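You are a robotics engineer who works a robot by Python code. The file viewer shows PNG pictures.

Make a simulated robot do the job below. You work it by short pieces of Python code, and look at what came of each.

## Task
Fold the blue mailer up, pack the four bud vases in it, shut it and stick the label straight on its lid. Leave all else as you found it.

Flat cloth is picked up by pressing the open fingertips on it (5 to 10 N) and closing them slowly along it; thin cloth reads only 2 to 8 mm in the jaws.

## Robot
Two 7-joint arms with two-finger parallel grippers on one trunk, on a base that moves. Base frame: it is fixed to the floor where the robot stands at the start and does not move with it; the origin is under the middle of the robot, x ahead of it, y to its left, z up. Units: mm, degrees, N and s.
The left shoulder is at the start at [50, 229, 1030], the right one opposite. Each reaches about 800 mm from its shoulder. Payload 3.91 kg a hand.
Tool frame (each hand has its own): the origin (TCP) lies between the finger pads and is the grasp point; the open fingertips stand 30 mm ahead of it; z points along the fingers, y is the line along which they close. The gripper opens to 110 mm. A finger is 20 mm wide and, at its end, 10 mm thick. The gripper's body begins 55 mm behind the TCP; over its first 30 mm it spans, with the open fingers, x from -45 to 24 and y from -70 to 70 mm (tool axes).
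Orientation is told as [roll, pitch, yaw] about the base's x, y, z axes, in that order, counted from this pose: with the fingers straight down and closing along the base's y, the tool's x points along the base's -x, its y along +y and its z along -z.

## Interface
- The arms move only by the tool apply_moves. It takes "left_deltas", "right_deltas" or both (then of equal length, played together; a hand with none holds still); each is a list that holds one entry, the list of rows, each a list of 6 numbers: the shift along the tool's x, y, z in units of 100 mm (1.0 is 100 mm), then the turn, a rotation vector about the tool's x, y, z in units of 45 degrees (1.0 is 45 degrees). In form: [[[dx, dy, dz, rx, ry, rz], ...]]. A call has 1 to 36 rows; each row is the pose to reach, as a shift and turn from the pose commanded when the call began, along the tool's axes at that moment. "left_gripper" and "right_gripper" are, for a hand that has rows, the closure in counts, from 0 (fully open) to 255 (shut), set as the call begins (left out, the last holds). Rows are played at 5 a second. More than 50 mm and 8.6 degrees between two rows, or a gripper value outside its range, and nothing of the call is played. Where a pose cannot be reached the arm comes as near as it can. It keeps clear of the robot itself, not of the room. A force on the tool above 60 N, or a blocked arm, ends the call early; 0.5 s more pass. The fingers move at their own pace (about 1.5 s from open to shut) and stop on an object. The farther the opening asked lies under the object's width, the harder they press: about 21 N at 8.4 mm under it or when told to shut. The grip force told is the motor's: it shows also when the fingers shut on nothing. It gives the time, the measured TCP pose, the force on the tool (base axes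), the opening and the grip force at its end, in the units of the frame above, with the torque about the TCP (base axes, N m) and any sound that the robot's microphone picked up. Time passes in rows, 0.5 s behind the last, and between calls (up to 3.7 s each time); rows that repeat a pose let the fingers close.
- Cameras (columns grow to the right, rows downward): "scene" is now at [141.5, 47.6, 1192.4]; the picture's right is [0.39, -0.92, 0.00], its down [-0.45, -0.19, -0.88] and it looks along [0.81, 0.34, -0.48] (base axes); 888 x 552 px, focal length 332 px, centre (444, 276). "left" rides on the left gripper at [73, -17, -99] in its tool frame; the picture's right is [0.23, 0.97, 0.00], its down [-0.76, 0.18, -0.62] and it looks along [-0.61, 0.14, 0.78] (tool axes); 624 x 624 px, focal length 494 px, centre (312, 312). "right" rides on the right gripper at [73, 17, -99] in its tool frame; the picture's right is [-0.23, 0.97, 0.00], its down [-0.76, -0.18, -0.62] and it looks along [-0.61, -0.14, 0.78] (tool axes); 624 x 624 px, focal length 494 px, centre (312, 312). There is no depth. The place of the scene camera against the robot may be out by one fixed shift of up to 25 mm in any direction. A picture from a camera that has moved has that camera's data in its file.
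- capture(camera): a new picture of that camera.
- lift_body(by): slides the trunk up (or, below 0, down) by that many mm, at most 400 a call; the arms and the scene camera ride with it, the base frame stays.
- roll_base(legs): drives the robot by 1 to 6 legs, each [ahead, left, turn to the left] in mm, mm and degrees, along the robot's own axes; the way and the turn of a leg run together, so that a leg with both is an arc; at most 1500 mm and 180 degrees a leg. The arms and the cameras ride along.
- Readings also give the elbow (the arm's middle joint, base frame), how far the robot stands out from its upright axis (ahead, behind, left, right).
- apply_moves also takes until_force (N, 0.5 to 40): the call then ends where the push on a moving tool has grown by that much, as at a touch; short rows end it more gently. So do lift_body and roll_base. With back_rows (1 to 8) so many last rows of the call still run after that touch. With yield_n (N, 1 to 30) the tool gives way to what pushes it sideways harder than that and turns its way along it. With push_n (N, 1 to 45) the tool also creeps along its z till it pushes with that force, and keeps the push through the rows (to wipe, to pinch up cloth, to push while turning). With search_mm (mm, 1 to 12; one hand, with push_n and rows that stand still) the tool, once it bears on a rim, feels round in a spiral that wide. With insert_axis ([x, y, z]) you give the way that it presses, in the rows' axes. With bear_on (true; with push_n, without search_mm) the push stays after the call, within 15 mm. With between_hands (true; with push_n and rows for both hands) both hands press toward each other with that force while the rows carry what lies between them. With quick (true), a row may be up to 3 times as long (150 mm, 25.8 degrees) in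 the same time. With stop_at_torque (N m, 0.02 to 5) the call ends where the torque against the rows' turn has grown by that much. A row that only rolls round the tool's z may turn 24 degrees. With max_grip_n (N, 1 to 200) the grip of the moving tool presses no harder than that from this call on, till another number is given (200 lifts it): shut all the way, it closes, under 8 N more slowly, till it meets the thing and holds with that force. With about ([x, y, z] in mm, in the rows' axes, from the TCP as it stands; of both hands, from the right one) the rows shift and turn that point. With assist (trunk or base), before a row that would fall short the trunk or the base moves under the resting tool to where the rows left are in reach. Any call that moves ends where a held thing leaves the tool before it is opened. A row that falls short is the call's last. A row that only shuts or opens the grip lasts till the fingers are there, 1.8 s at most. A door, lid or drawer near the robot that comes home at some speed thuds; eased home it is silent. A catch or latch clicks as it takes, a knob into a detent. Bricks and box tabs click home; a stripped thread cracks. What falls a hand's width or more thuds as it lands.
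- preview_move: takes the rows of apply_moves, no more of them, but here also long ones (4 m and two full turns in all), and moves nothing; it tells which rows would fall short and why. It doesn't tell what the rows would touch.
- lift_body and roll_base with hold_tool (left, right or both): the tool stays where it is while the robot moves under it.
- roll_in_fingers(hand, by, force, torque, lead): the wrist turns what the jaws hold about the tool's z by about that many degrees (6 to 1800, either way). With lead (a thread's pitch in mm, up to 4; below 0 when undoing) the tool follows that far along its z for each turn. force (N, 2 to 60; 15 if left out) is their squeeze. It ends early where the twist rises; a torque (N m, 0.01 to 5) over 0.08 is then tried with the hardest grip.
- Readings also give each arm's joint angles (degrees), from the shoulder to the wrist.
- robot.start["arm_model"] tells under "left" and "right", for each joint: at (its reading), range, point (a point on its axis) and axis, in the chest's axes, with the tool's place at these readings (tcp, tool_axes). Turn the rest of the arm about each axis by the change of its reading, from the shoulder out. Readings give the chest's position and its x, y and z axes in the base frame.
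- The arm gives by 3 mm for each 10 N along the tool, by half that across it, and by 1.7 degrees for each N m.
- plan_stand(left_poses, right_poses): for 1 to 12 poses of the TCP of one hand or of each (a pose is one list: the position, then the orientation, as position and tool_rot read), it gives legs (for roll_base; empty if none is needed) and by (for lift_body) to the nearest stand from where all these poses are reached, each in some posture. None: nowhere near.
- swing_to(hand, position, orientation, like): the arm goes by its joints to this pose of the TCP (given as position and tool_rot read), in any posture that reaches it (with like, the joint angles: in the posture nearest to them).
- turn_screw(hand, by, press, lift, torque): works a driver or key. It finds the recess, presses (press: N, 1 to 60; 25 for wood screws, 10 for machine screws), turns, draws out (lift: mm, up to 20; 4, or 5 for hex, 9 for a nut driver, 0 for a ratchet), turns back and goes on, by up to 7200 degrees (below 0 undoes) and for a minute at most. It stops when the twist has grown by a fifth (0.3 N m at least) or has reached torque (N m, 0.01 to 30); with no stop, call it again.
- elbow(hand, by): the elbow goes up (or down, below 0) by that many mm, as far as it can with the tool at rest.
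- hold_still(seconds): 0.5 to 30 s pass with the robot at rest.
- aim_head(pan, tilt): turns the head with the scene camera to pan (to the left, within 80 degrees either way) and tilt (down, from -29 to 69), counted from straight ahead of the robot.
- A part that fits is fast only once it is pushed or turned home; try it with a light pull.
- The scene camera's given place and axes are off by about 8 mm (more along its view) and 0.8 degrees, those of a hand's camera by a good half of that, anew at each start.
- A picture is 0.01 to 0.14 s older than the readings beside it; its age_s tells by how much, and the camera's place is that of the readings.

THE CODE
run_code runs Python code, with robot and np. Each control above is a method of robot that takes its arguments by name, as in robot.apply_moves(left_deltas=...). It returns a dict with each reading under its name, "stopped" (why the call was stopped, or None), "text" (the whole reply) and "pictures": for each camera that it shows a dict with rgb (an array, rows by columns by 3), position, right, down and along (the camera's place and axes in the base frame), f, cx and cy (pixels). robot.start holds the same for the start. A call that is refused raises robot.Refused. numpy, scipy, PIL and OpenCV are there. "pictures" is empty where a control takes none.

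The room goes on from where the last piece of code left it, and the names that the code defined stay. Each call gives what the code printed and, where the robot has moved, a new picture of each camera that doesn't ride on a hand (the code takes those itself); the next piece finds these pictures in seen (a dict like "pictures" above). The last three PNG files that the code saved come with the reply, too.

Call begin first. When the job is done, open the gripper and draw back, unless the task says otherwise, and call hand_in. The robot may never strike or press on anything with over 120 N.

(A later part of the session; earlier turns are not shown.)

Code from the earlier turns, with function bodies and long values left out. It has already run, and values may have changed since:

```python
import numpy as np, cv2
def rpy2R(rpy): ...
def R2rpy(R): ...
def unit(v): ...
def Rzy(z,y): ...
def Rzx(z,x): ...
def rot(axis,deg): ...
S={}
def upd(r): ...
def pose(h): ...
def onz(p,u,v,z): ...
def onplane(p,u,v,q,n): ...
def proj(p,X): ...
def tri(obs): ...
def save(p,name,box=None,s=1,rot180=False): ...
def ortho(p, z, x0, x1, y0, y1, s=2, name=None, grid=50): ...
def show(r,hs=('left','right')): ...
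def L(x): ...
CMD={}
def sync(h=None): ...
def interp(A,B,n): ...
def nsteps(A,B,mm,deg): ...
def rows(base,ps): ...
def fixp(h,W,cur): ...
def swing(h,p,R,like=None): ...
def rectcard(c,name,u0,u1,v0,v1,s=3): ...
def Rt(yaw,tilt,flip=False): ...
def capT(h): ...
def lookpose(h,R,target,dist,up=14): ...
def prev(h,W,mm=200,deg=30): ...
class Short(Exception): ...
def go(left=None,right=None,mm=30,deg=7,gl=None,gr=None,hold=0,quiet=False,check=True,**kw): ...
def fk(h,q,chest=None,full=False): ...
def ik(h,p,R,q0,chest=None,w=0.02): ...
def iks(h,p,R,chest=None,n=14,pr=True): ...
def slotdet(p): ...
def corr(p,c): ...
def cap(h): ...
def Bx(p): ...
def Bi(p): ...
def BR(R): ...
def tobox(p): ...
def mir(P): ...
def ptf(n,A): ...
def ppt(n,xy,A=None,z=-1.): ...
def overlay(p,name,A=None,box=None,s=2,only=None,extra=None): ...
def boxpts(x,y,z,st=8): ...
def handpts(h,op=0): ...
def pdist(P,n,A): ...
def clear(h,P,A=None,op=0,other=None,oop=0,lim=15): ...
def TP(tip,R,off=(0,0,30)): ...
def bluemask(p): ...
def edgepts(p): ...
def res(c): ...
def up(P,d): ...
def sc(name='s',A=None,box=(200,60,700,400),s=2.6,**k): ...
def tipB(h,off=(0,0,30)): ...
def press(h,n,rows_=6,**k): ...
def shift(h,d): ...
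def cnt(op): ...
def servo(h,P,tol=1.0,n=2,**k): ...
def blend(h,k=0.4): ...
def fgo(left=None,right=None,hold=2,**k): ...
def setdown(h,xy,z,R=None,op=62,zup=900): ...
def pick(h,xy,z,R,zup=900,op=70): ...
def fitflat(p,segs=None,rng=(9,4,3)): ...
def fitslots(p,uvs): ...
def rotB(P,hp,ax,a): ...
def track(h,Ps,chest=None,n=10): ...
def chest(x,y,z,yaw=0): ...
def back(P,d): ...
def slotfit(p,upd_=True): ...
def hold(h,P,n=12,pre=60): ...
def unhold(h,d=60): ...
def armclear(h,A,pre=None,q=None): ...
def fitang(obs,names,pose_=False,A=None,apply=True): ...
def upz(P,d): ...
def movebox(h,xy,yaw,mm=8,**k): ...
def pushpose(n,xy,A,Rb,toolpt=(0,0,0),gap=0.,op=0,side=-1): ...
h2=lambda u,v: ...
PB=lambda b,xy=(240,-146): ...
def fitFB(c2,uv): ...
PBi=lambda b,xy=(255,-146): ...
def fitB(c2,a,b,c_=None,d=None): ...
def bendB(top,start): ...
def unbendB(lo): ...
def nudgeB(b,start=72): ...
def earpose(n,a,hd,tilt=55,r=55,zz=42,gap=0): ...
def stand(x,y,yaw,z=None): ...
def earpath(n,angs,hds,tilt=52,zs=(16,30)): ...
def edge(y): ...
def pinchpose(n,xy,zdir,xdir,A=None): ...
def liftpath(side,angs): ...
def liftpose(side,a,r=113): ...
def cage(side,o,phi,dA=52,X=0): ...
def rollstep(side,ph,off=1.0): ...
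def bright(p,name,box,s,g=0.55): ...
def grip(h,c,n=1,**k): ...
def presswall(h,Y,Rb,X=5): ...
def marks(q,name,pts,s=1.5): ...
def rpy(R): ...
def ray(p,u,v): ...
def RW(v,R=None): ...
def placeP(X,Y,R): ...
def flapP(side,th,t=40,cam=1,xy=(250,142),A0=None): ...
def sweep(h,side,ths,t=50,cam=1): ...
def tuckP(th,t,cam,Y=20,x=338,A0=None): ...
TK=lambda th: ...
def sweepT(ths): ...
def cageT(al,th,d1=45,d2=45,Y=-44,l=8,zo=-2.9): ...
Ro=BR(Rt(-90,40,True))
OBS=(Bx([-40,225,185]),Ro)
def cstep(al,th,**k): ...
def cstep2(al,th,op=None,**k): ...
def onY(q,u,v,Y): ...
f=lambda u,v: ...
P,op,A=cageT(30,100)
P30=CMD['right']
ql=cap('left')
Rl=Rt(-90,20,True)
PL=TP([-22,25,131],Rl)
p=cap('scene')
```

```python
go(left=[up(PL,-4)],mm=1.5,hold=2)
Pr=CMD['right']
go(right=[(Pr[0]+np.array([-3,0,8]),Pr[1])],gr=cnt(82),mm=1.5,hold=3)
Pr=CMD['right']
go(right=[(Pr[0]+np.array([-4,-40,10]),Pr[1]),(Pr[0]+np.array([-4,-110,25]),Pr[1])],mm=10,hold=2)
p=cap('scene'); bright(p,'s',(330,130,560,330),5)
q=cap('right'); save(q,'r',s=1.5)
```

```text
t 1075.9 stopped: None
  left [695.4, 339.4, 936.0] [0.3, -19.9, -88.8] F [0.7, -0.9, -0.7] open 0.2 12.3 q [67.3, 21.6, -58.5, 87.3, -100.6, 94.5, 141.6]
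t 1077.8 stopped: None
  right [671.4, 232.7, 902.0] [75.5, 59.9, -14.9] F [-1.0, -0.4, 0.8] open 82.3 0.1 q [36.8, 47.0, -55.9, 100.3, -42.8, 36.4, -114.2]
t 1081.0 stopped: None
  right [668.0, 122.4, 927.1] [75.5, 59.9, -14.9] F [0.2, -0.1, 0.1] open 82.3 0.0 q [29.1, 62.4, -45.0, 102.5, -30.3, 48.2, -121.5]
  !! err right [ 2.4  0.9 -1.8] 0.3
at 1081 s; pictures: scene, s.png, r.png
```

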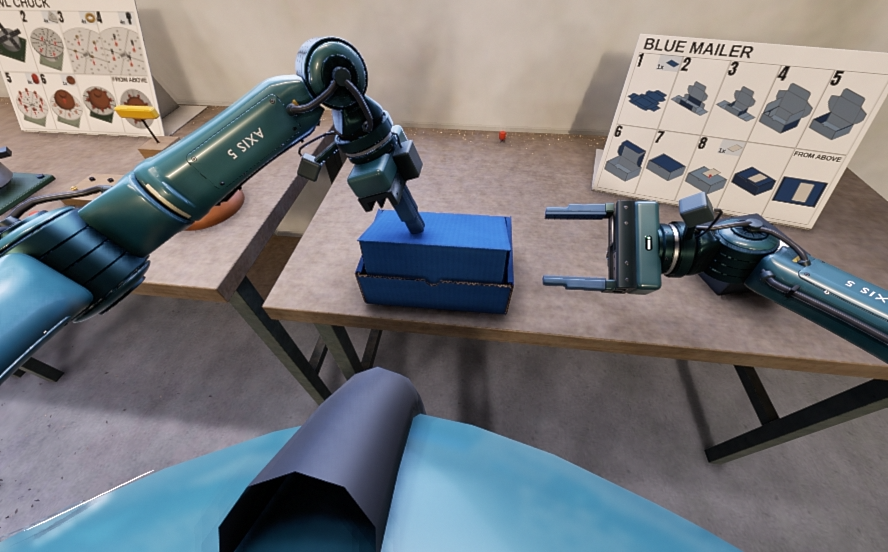

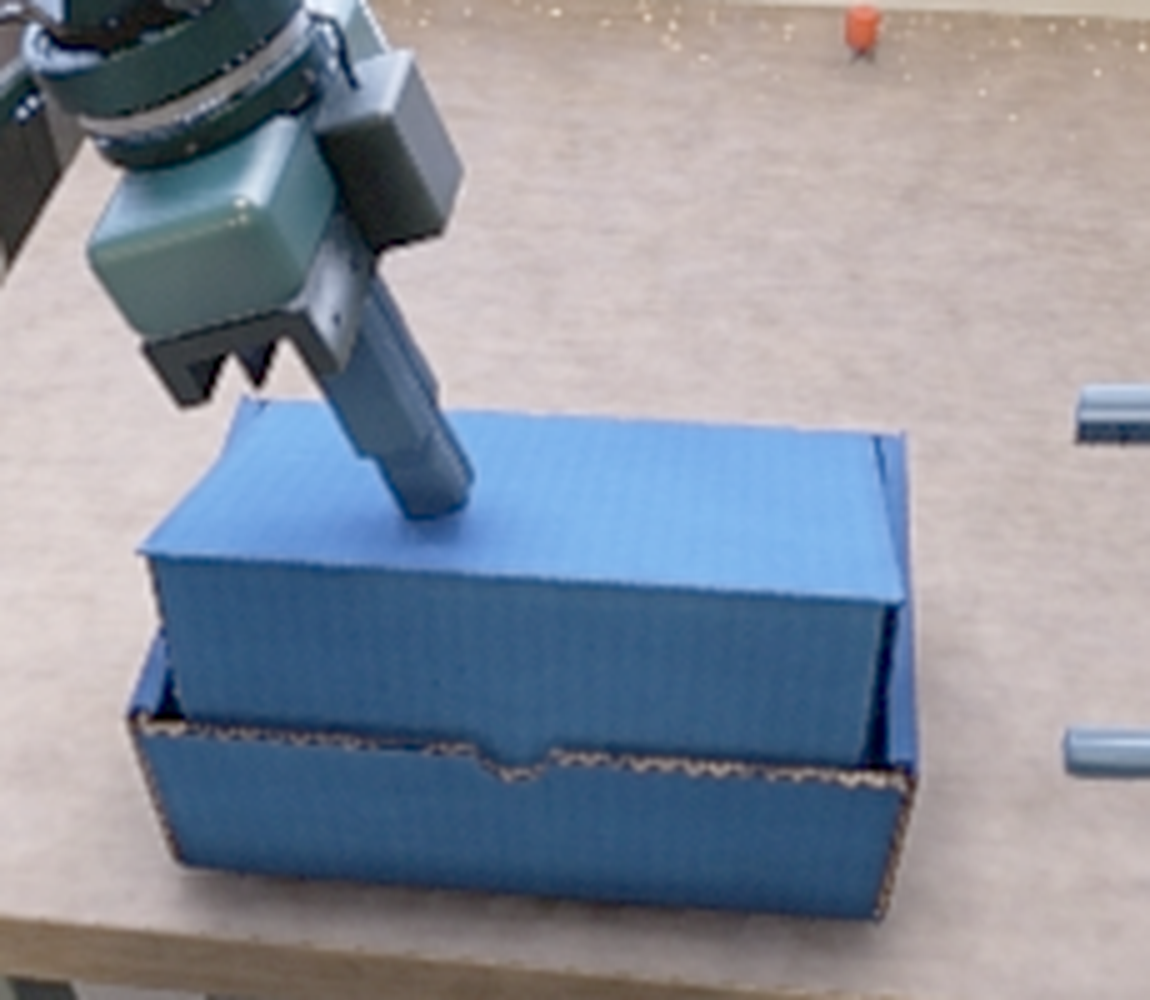

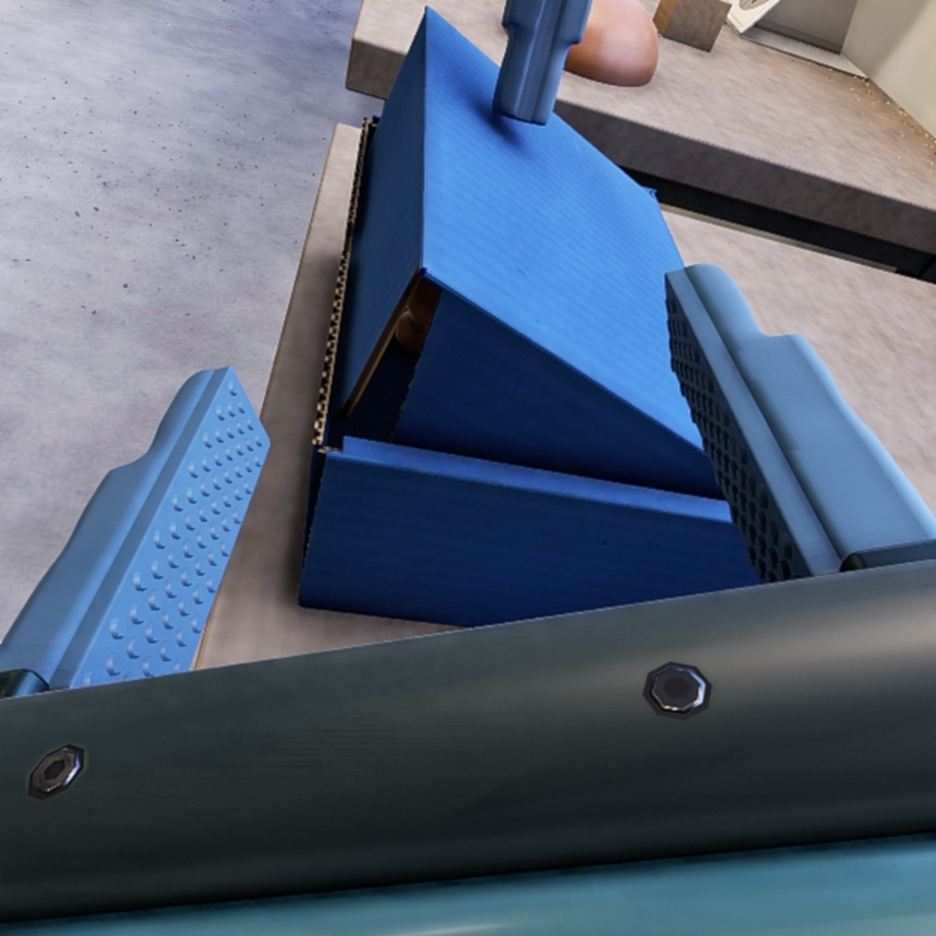

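```python
for al in (18,14,10,7,4,2,0):
    a=np.radians(al); c=np.array([80-119*np.cos(a),25,80+119*np.sin(a)])
    r=go(left=[TP(c+[9,0,3.4],Rl)],mm=2.5,hold=2,quiet=True)
    print(al,tipB('left'),S['left_mean force'],r['stopped'])
    if S['left_mean force'][2]>10: break
p=cap('scene'); bright(p,'s',(330,130,560,330),5)
q=cap('right'); save(q,'r',s=1.5)
```

```text
18 [-24.9  26.4 122.4] [-0.32, -0.15, 2.55] None
14 [-26.9  26.  113. ] [-0.55, 0.22, 2.02] None
10 [-28.6  26.5 104.9] [-0.66, -0.19, 2.18] None
7 [-30.3  26.4  97.9] [-0.92, -0.24, 1.67] None
4 [-29.9  25.3  93.2] [-0.51, -0.09, 1.76] None
2 [-30.4  26.4  88.1] [-0.07, 0.29, 1.79] None
0 [-30.3  26.8  85.3] [-0.43, 0.2, 1.45] None
at 1089 s; pictures: scene, s.png, r.png
```

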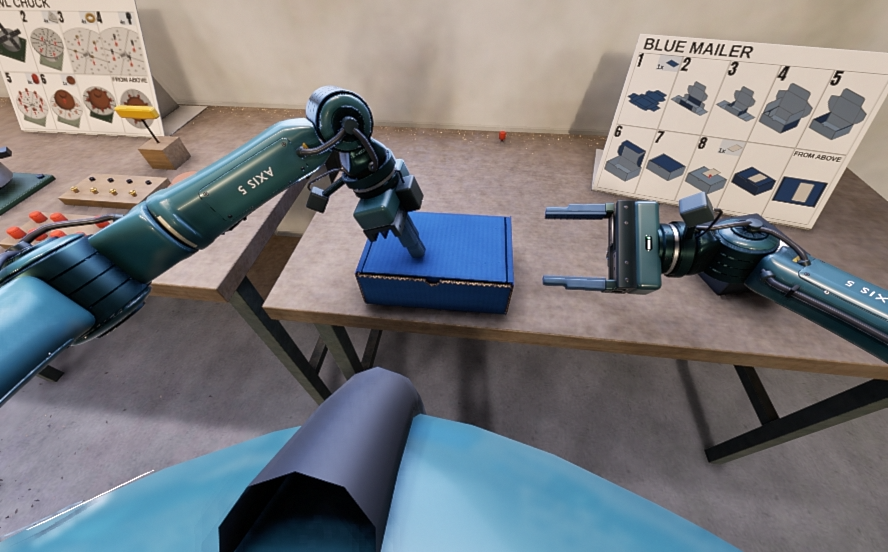

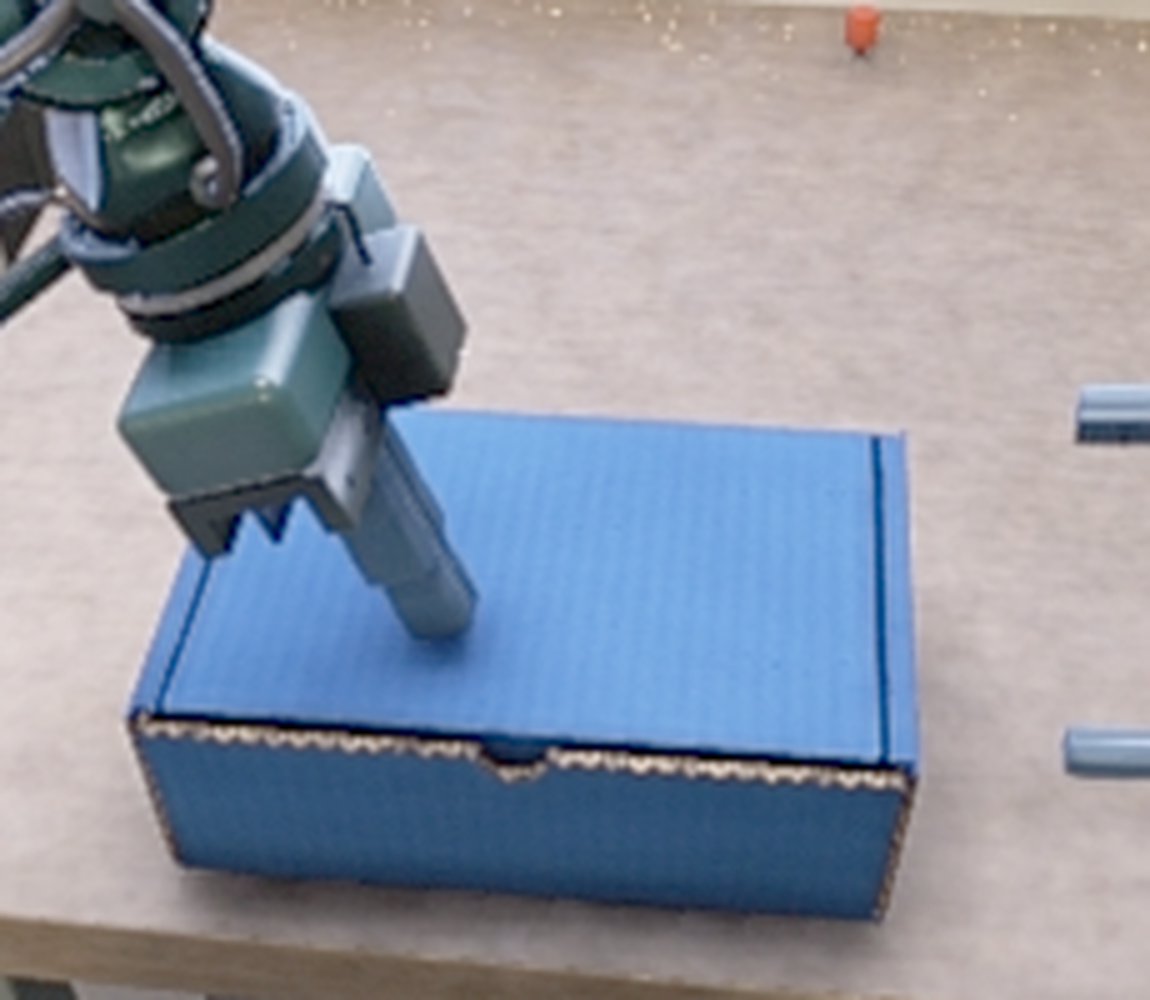

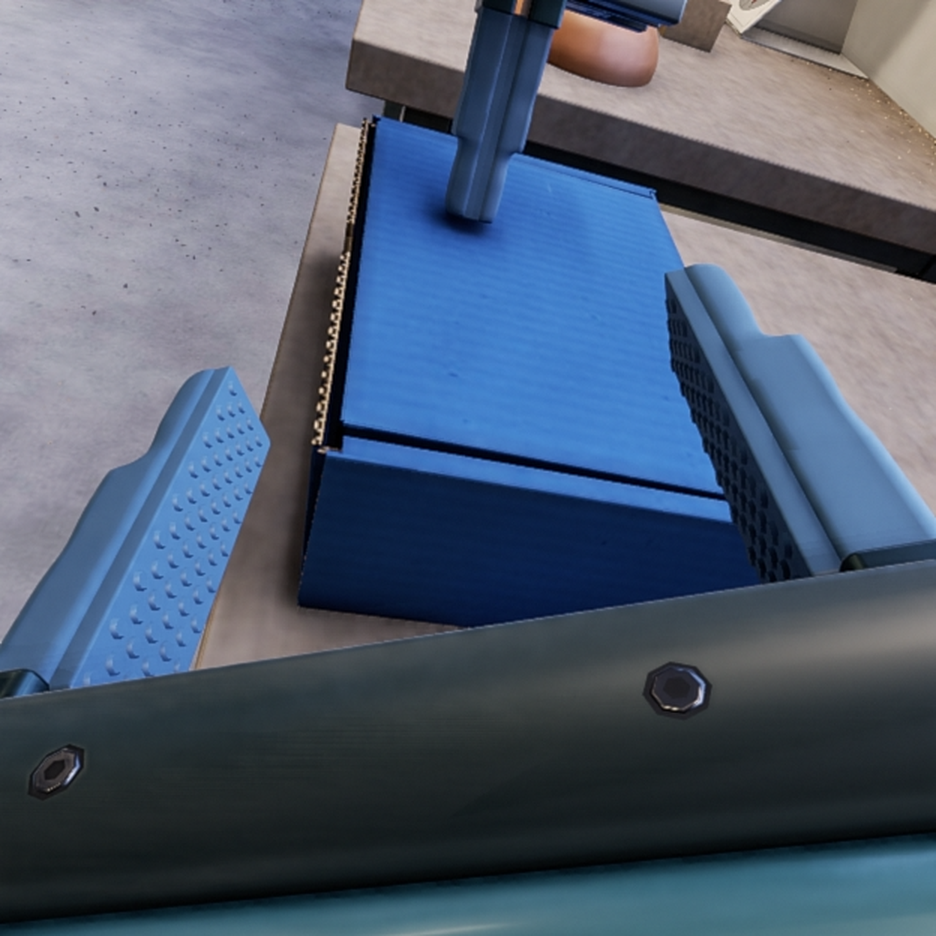

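```python
P=CMD['left']
for dz in (1.5,3,4.5,6,7.5,9):
    r=go(left=[up(P,-dz)],mm=1,hold=3,quiet=True)
    print(dz,tipB('left'),S['left_mean force'],r['stopped'])
    if S['left_mean force'][2]>6: break
q=cap('right'); save(q,'r0',box=(150,50,520,430),s=2.5)
go(left=[up(P,12)],mm=2,hold=3); print(S['left_mean force'])
r=upd(robot.hold_still(seconds=3))
q=cap('right'); save(q,'r',box=(150,50,520,430),s=2.5)
```

```text
1.5 [-29.9  27.8  82.9] [0.31, -0.19, 1.64] None
3 [-30.3  27.3  82.2] [0.13, -0.44, 1.43] None
4.5 [-29.7  26.   80.6] [0.52, 0.18, 1.31] None
6 [-30.3  26.4  79.7] [0.11, 0.17, 2.4] None
  !! err left [-0.5  1.3  3.7] 0.4
7.5 [-30.4  26.3  79.6] [-0.14, 0.26, 4.59] None
  !! err left [-0.5  1.4  5.1] 0.3
9 [-30.4  26.4  79.5] [-0.86, 0.85, 7.78] None
t 1098.3 stopped: None
  left [687.3, 340.2, 906.5] [0.2, -20.0, -88.8] F [0.7, 0.3, -0.1] open 0.2 12.6 q [62.9, 22.4, -58.7, 89.1, -103.6, 92.4, 141.0]
[0.0, -0.17, 0.1]
at 1101 s; pictures: scene, r0.png, r.png
```

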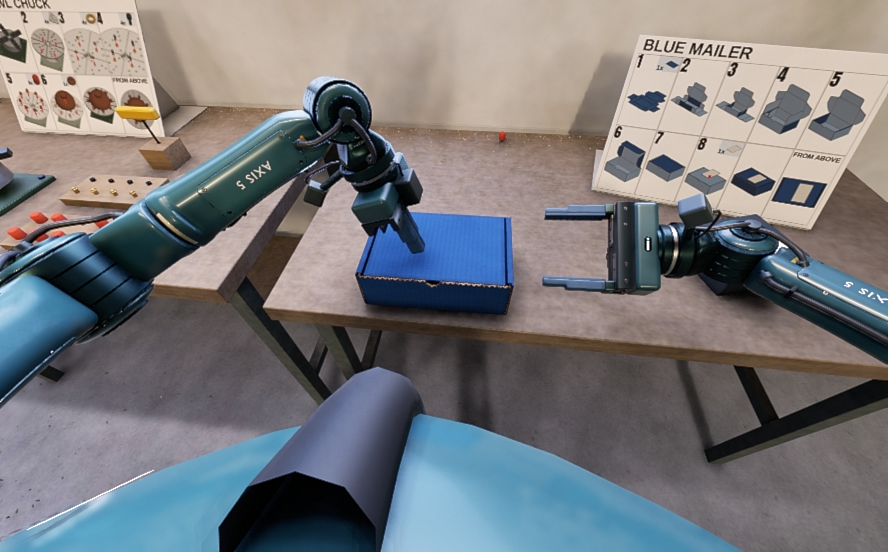

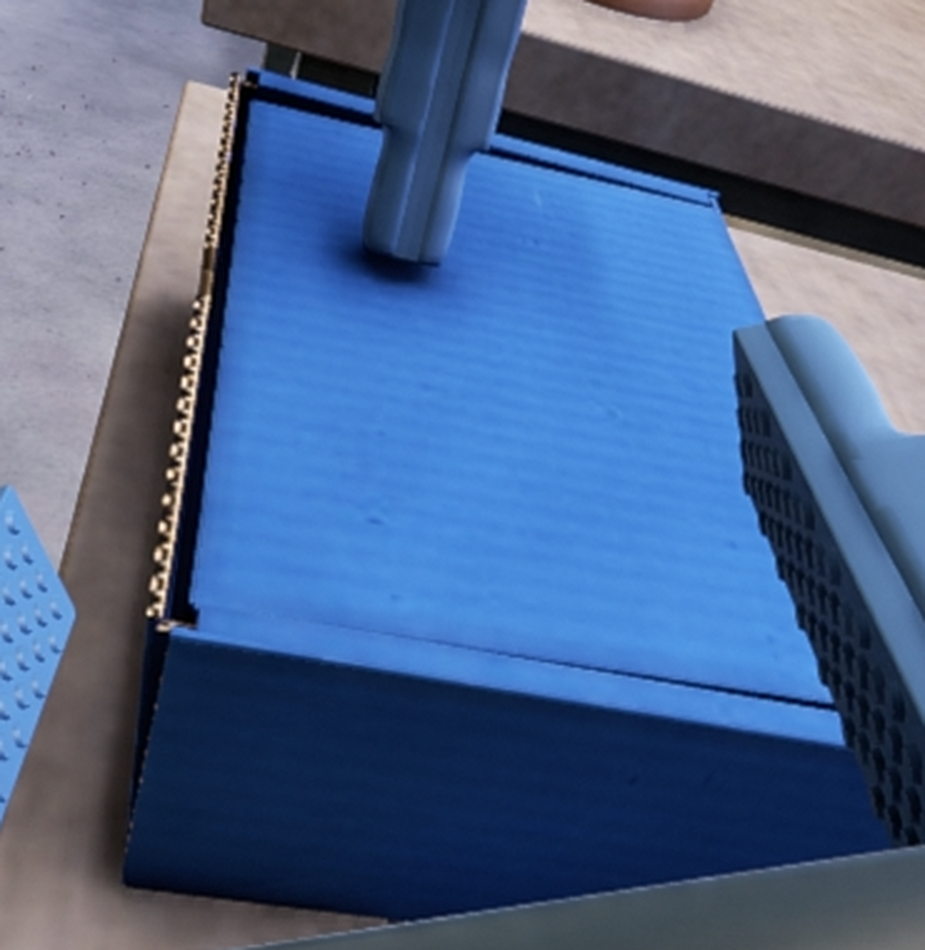

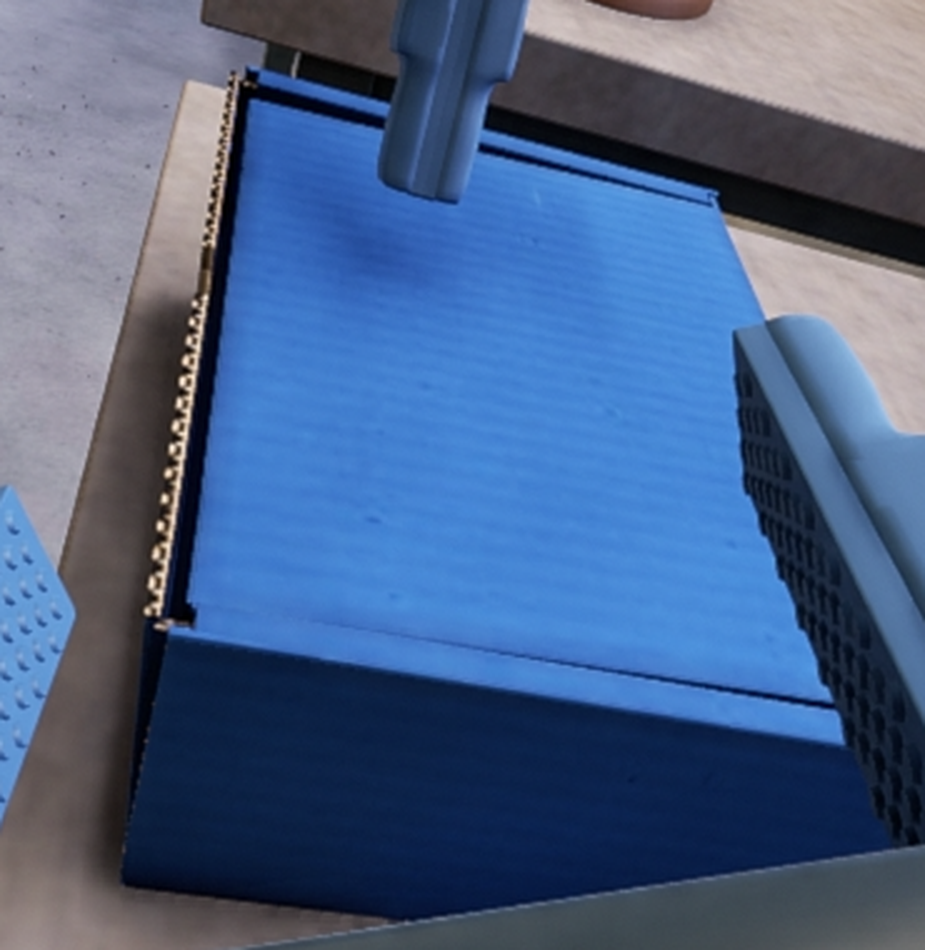

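```python
fgo(left=[up(CMD['left'],80),(np.array([600,520,1010]),BR(Rl))],quiet=True)
Rlk=Rt(19,20)
P=lookpose('right',Rt(19,0),[776,-217,856],230,up=16)
print(P[0])
W=[(CMD['right'][0]+[0,0,80],CMD['right'][1]),(np.array([690,0,1010]),Rt(19,10)),(P[0]+[0,0,30],P[1])]
print(prev('right',W)['text'])
```

```text
[ 789.1 -215.5  969.4]
every row is in reach
every row is in reach
at 1104 s; pictures: scene
```

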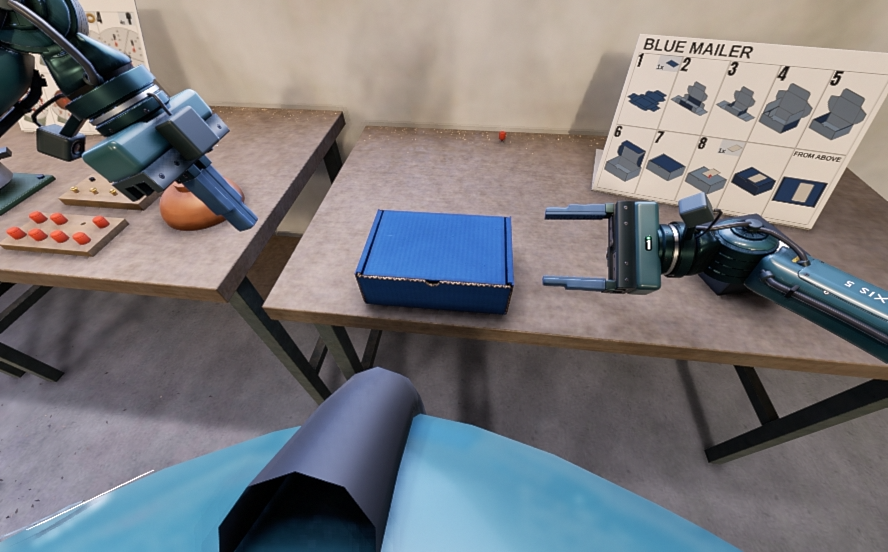

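```python
fgo(right=[(CMD['right'][0]+[-20,0,70],CMD['right'][1]),(np.array([660,60,1000]),Rt(19,10))],quiet=True)
stand(190,20,0)
P=lookpose('right',Rt(19,0),[776,-217,856],215,up=16)
fgo(right=[P],gr=0)
q1=cap('right'); save(q1,'r',s=2)
p=cap('scene'); save(p,'s',box=(420,0,780,300),s=3.5)
```

```text
stand [196.3, 20.7, 0.3] [193.4, 19.1, 1121.4] [ 616.8  252.4 1010.2] [ 617.1 -211.8  997.9]
t 1113.4 stopped: None
  right [782.1, -217.0, 957.2] [-0.1, 0.1, -161.0] F [-0.4, 0.2, 0.3] open 109.8 0.0 q [83.2, 31.5, -71.8, 64.4, -101.7, 100.5, 12.2]
at 1113 s; pictures: scene, r.png, s.png
```

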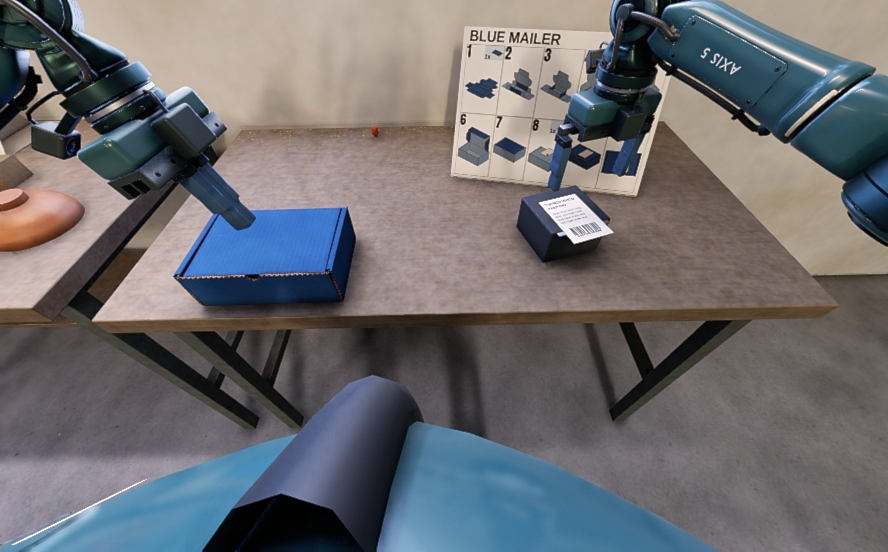

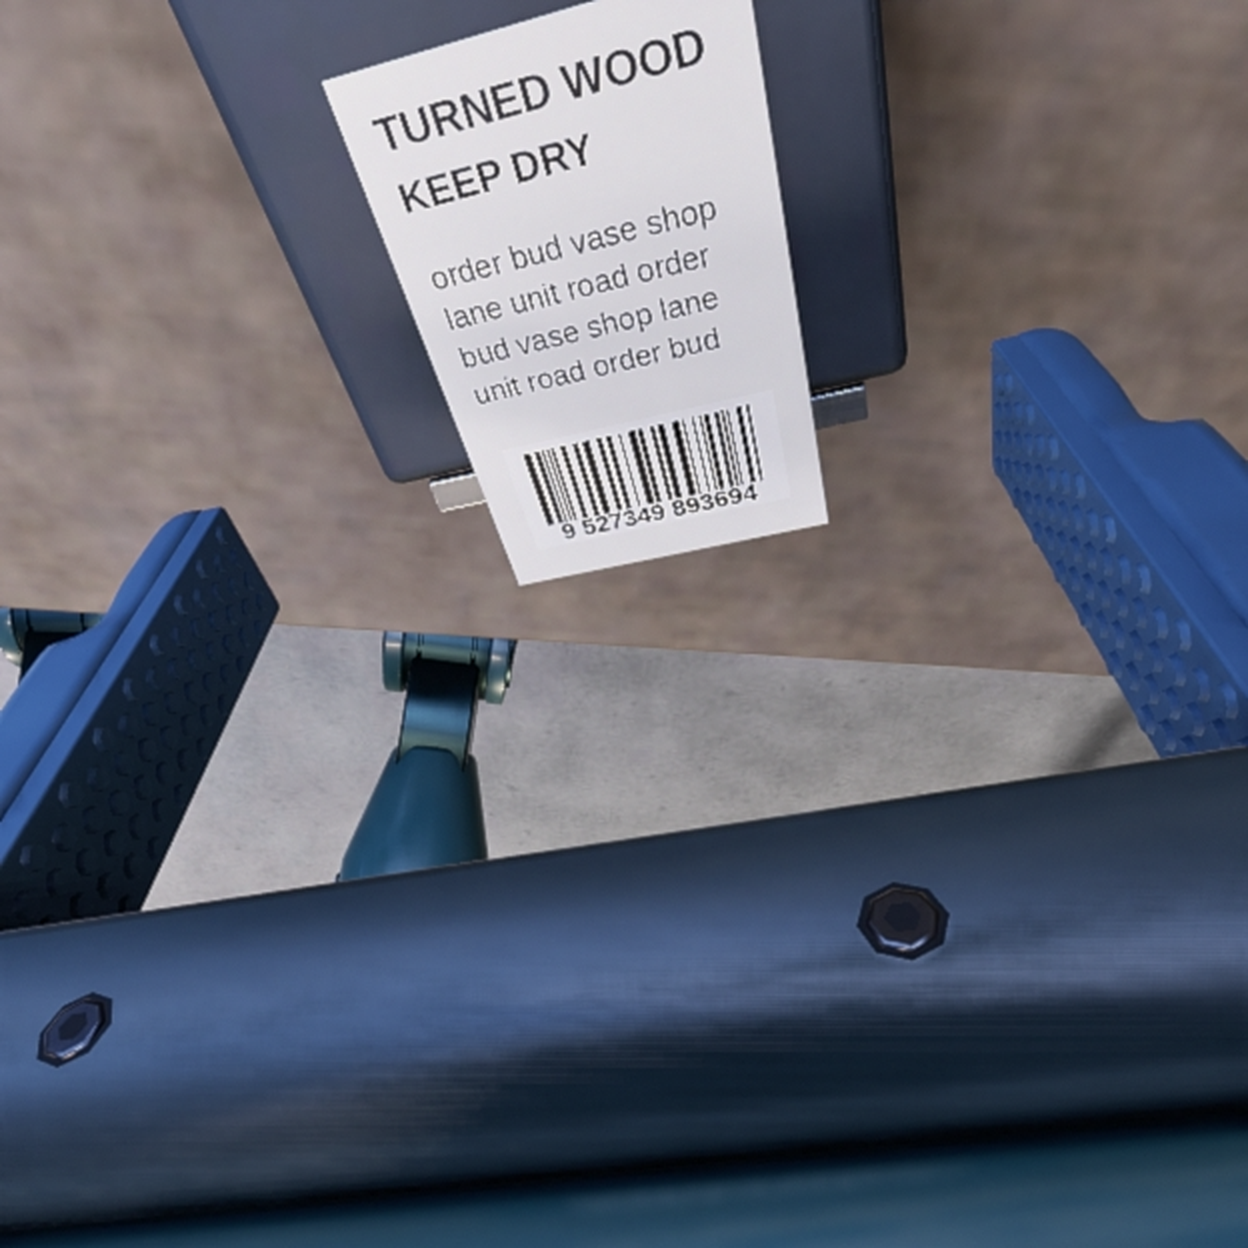

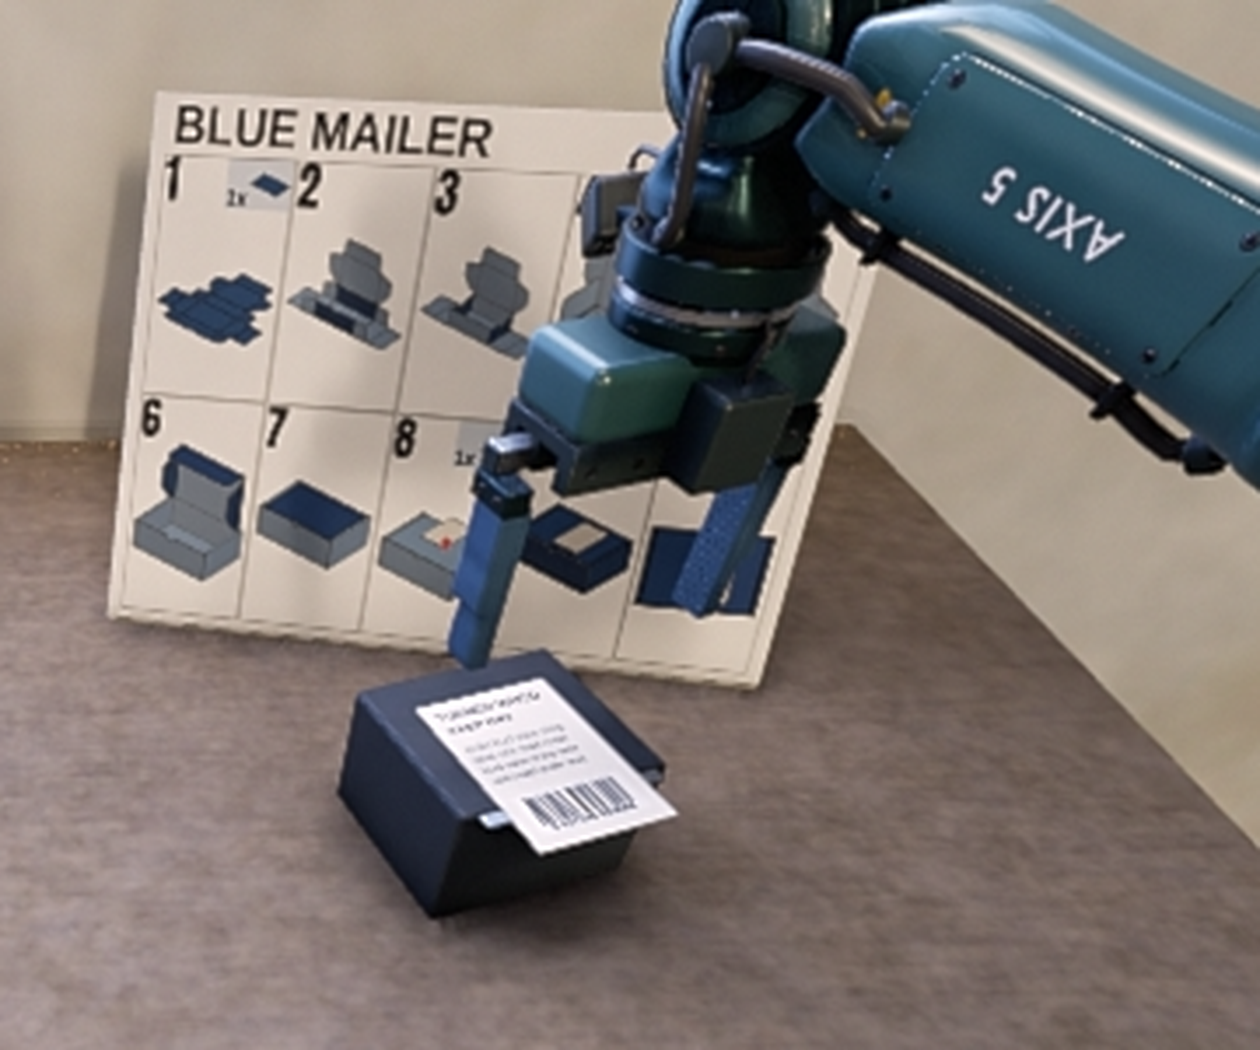

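```python
P=lookpose('right',Rt(19,0),[785,-214,856],250,up=12)
fgo(right=[P],quiet=True)
q2=cap('right'); save(q2,'r2',s=2)
P=lookpose('right',Rt(109,0),[765,-220,856],240,up=12); print(P[0])
fgo(right=[(CMD['right'][0],P[1]),P],quiet=True)
q3=cap('right'); save(q3,'r3',s=2)
```

```text
[ 761.5 -187.9  971.7]
at 1118 s; pictures: scene, r2.png, r3.png
```

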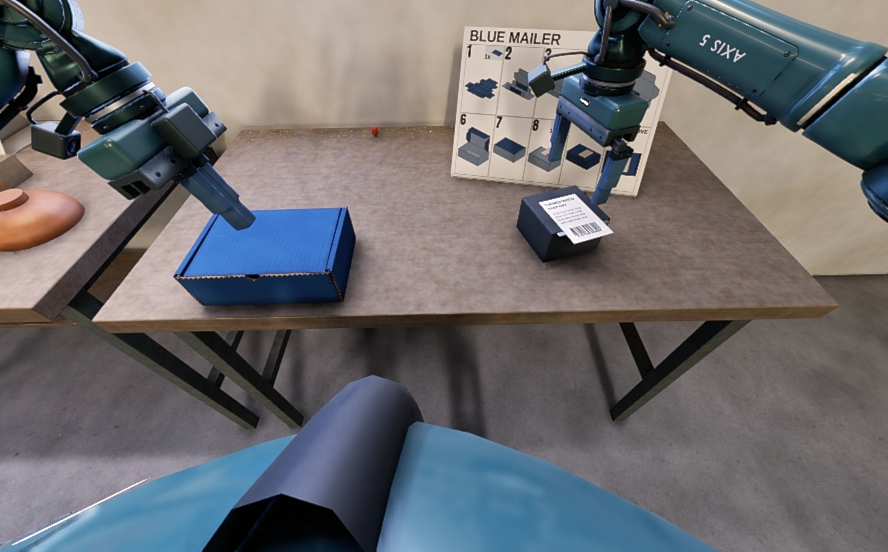

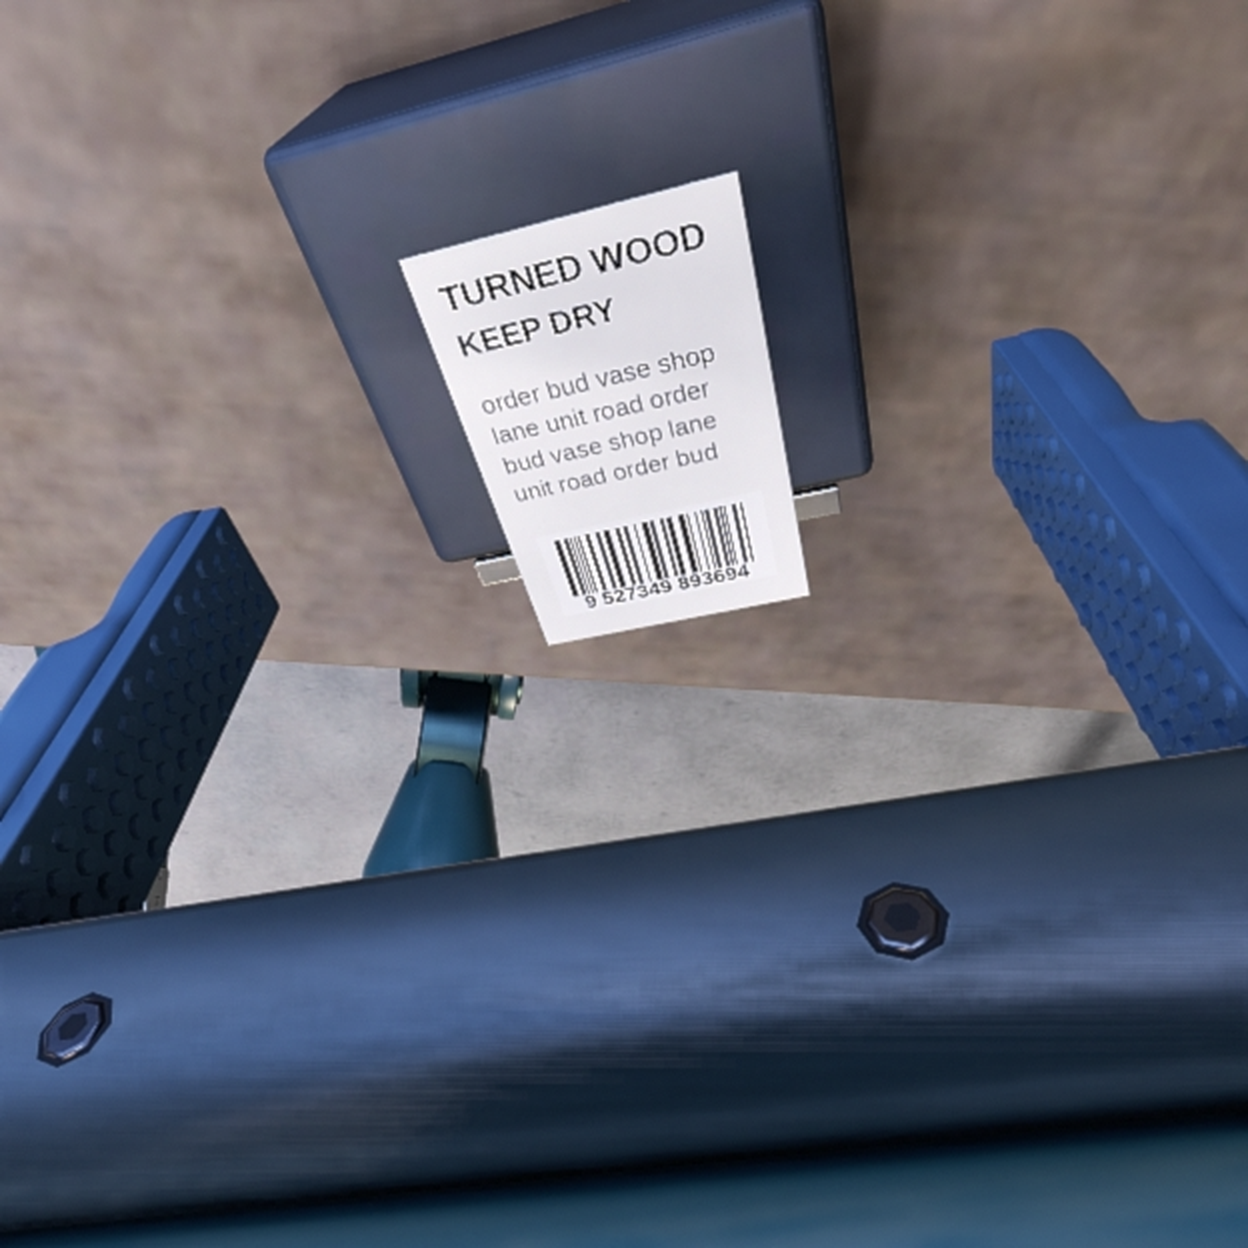

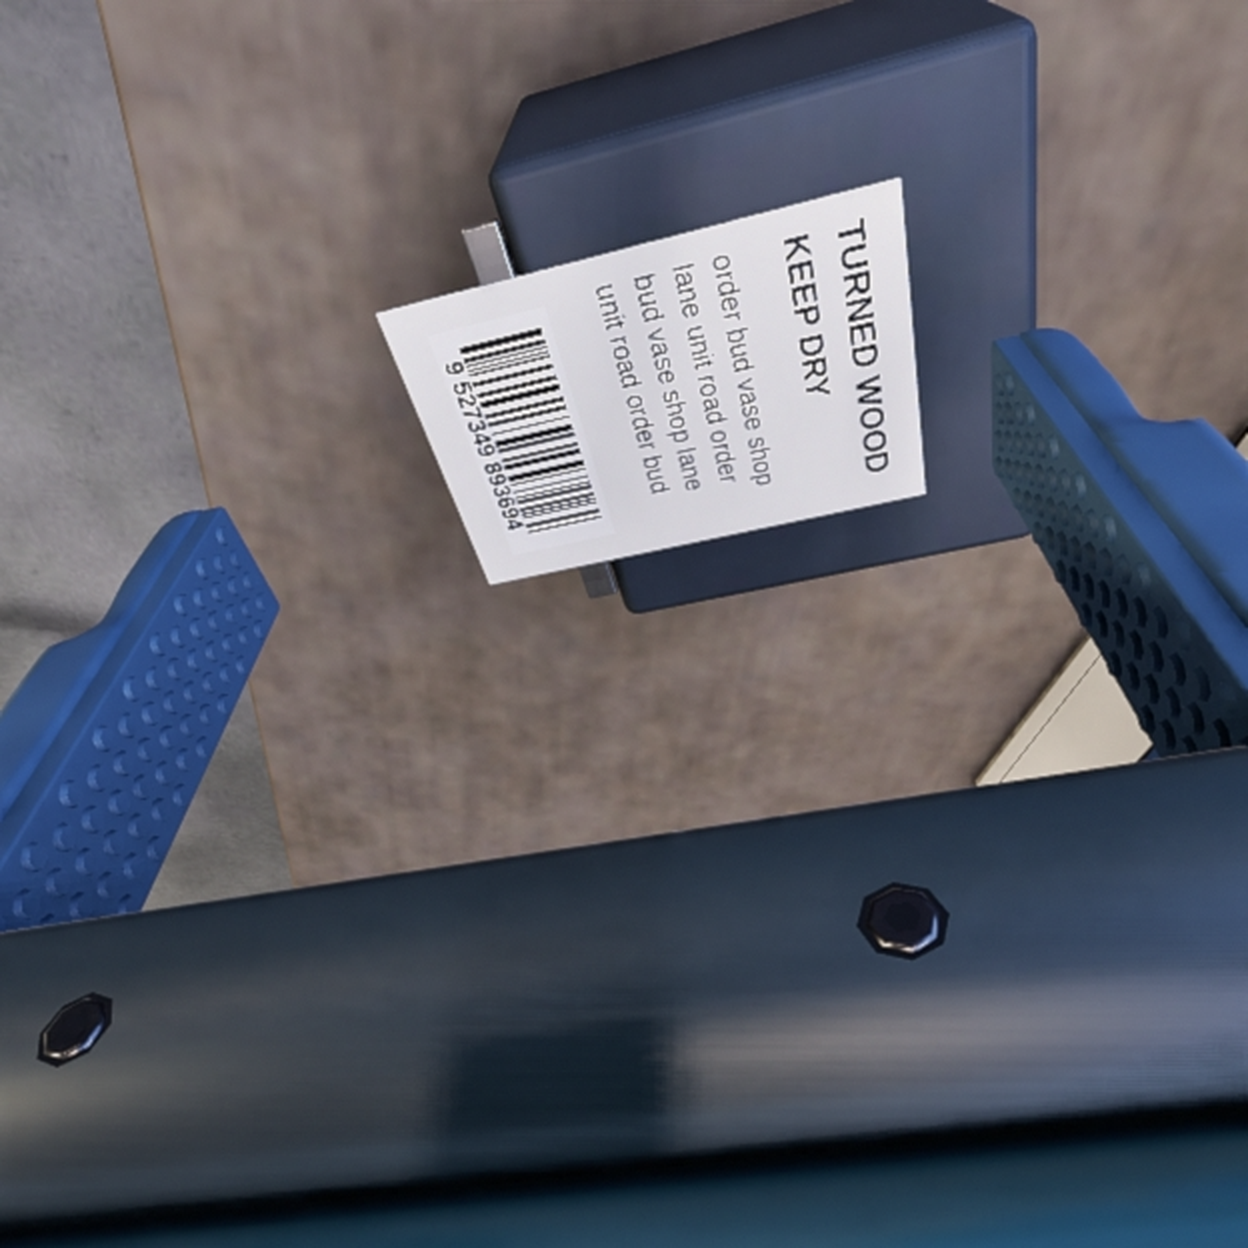

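```python
obs=dict(FL=((399,260),(901,178)),FR=((738,171),(926,492)),NR=((809,595),(490,584)),NL=((549,645),(376,313)),barNL=((482,587),(462,231)),barNR=((839,512),(590,597)),barFL=((475,562),(494,223)))
LB={}
for k,(a,b) in obs.items():
    X,e=tri([(q2,*h2(*a)),(q3,*h2(*b))]); LB[k]=X; print(k,X,e)
ax=unit((LB['FL']+LB['FR']-LB['NL']-LB['NR'])); print(ax,np.degrees(np.arctan2(ax[1],ax[0])),np.linalg.norm(LB['FL']-LB['NL']),np.linalg.norm(LB['FR']-LB['NR']),np.linalg.norm(LB['FL']-LB['FR']),np.linalg.norm(LB['NL']-LB['NR']))
Nn=(LB['NL']+LB['NR'])/2; print('near mid',Nn,'overhang',(LB['barNL']-Nn)@ax,(LB['barNR']-Nn)@ax)
Rc=Rt(-10,40,True)
P=lookpose('right',Rc,[1010,-300,850],260,up=10); print(P[0])
W=[(np.array([760,-190,1010]),Rt(150,0)),(np.array([800,-250,1000]),Rt(-10,20,True)),P]
print(prev('right',W)['text'])
```

```text
FL [ 817.  -162.4  854.8] [0.1, 0.1]
FR [ 843.  -234.4  853.9] [0.4, 0.4]
NR [ 735.  -273.1  854.5] [0.3, 0.3]
NL [ 709.  -201.3  854.2] [0.3, 0.3]
barNL [ 728.2 -181.7  854.5] [0.2, 0.2]
barNR [ 762.  -275.5  853.5] [0.3, 0.3]
barFL [ 734.9 -179.7  852.5] [0.1, 0.1]
[0.9 0.3 0. ] 19.774306822053887 114.79214923930192 114.70283071855278 76.49101906894082 76.31869502884295
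near mid [ 722.  -237.2  854.4] overhang 24.632878922538513 24.677599679507022
[ 893.8 -268.4  918.3]
every row is in reach
every row is in reach
at 1118 s; pictures: scene
```

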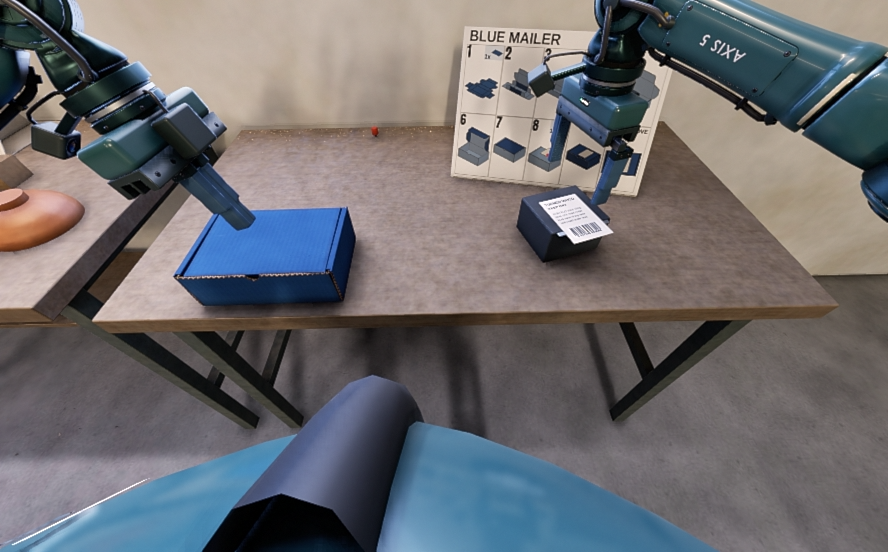

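```python
Rc=Rt(-10,30,True)
P=(np.array([850,-270,965.]),Rc)
W=[(np.array([760,-190,1010]),Rt(150,0)),(np.array([800,-250,1000]),Rt(-10,20,True)),P]
fgo(right=W)
q=cap('right'); save(q,'r',box=(0,0,624,460),s=2.2,rot180=True)
```

```text
t 1121.5 stopped: None
  right [848.6, -270.2, 965.0] [0.1, -30.1, -9.8] F [-0.5, -0.1, 0.3] open 109.8 0.1 q [84.6, 40.9, -79.2, 73.6, -116.5, 73.5, -135.9]
at 1122 s; pictures: scene, r.png
```

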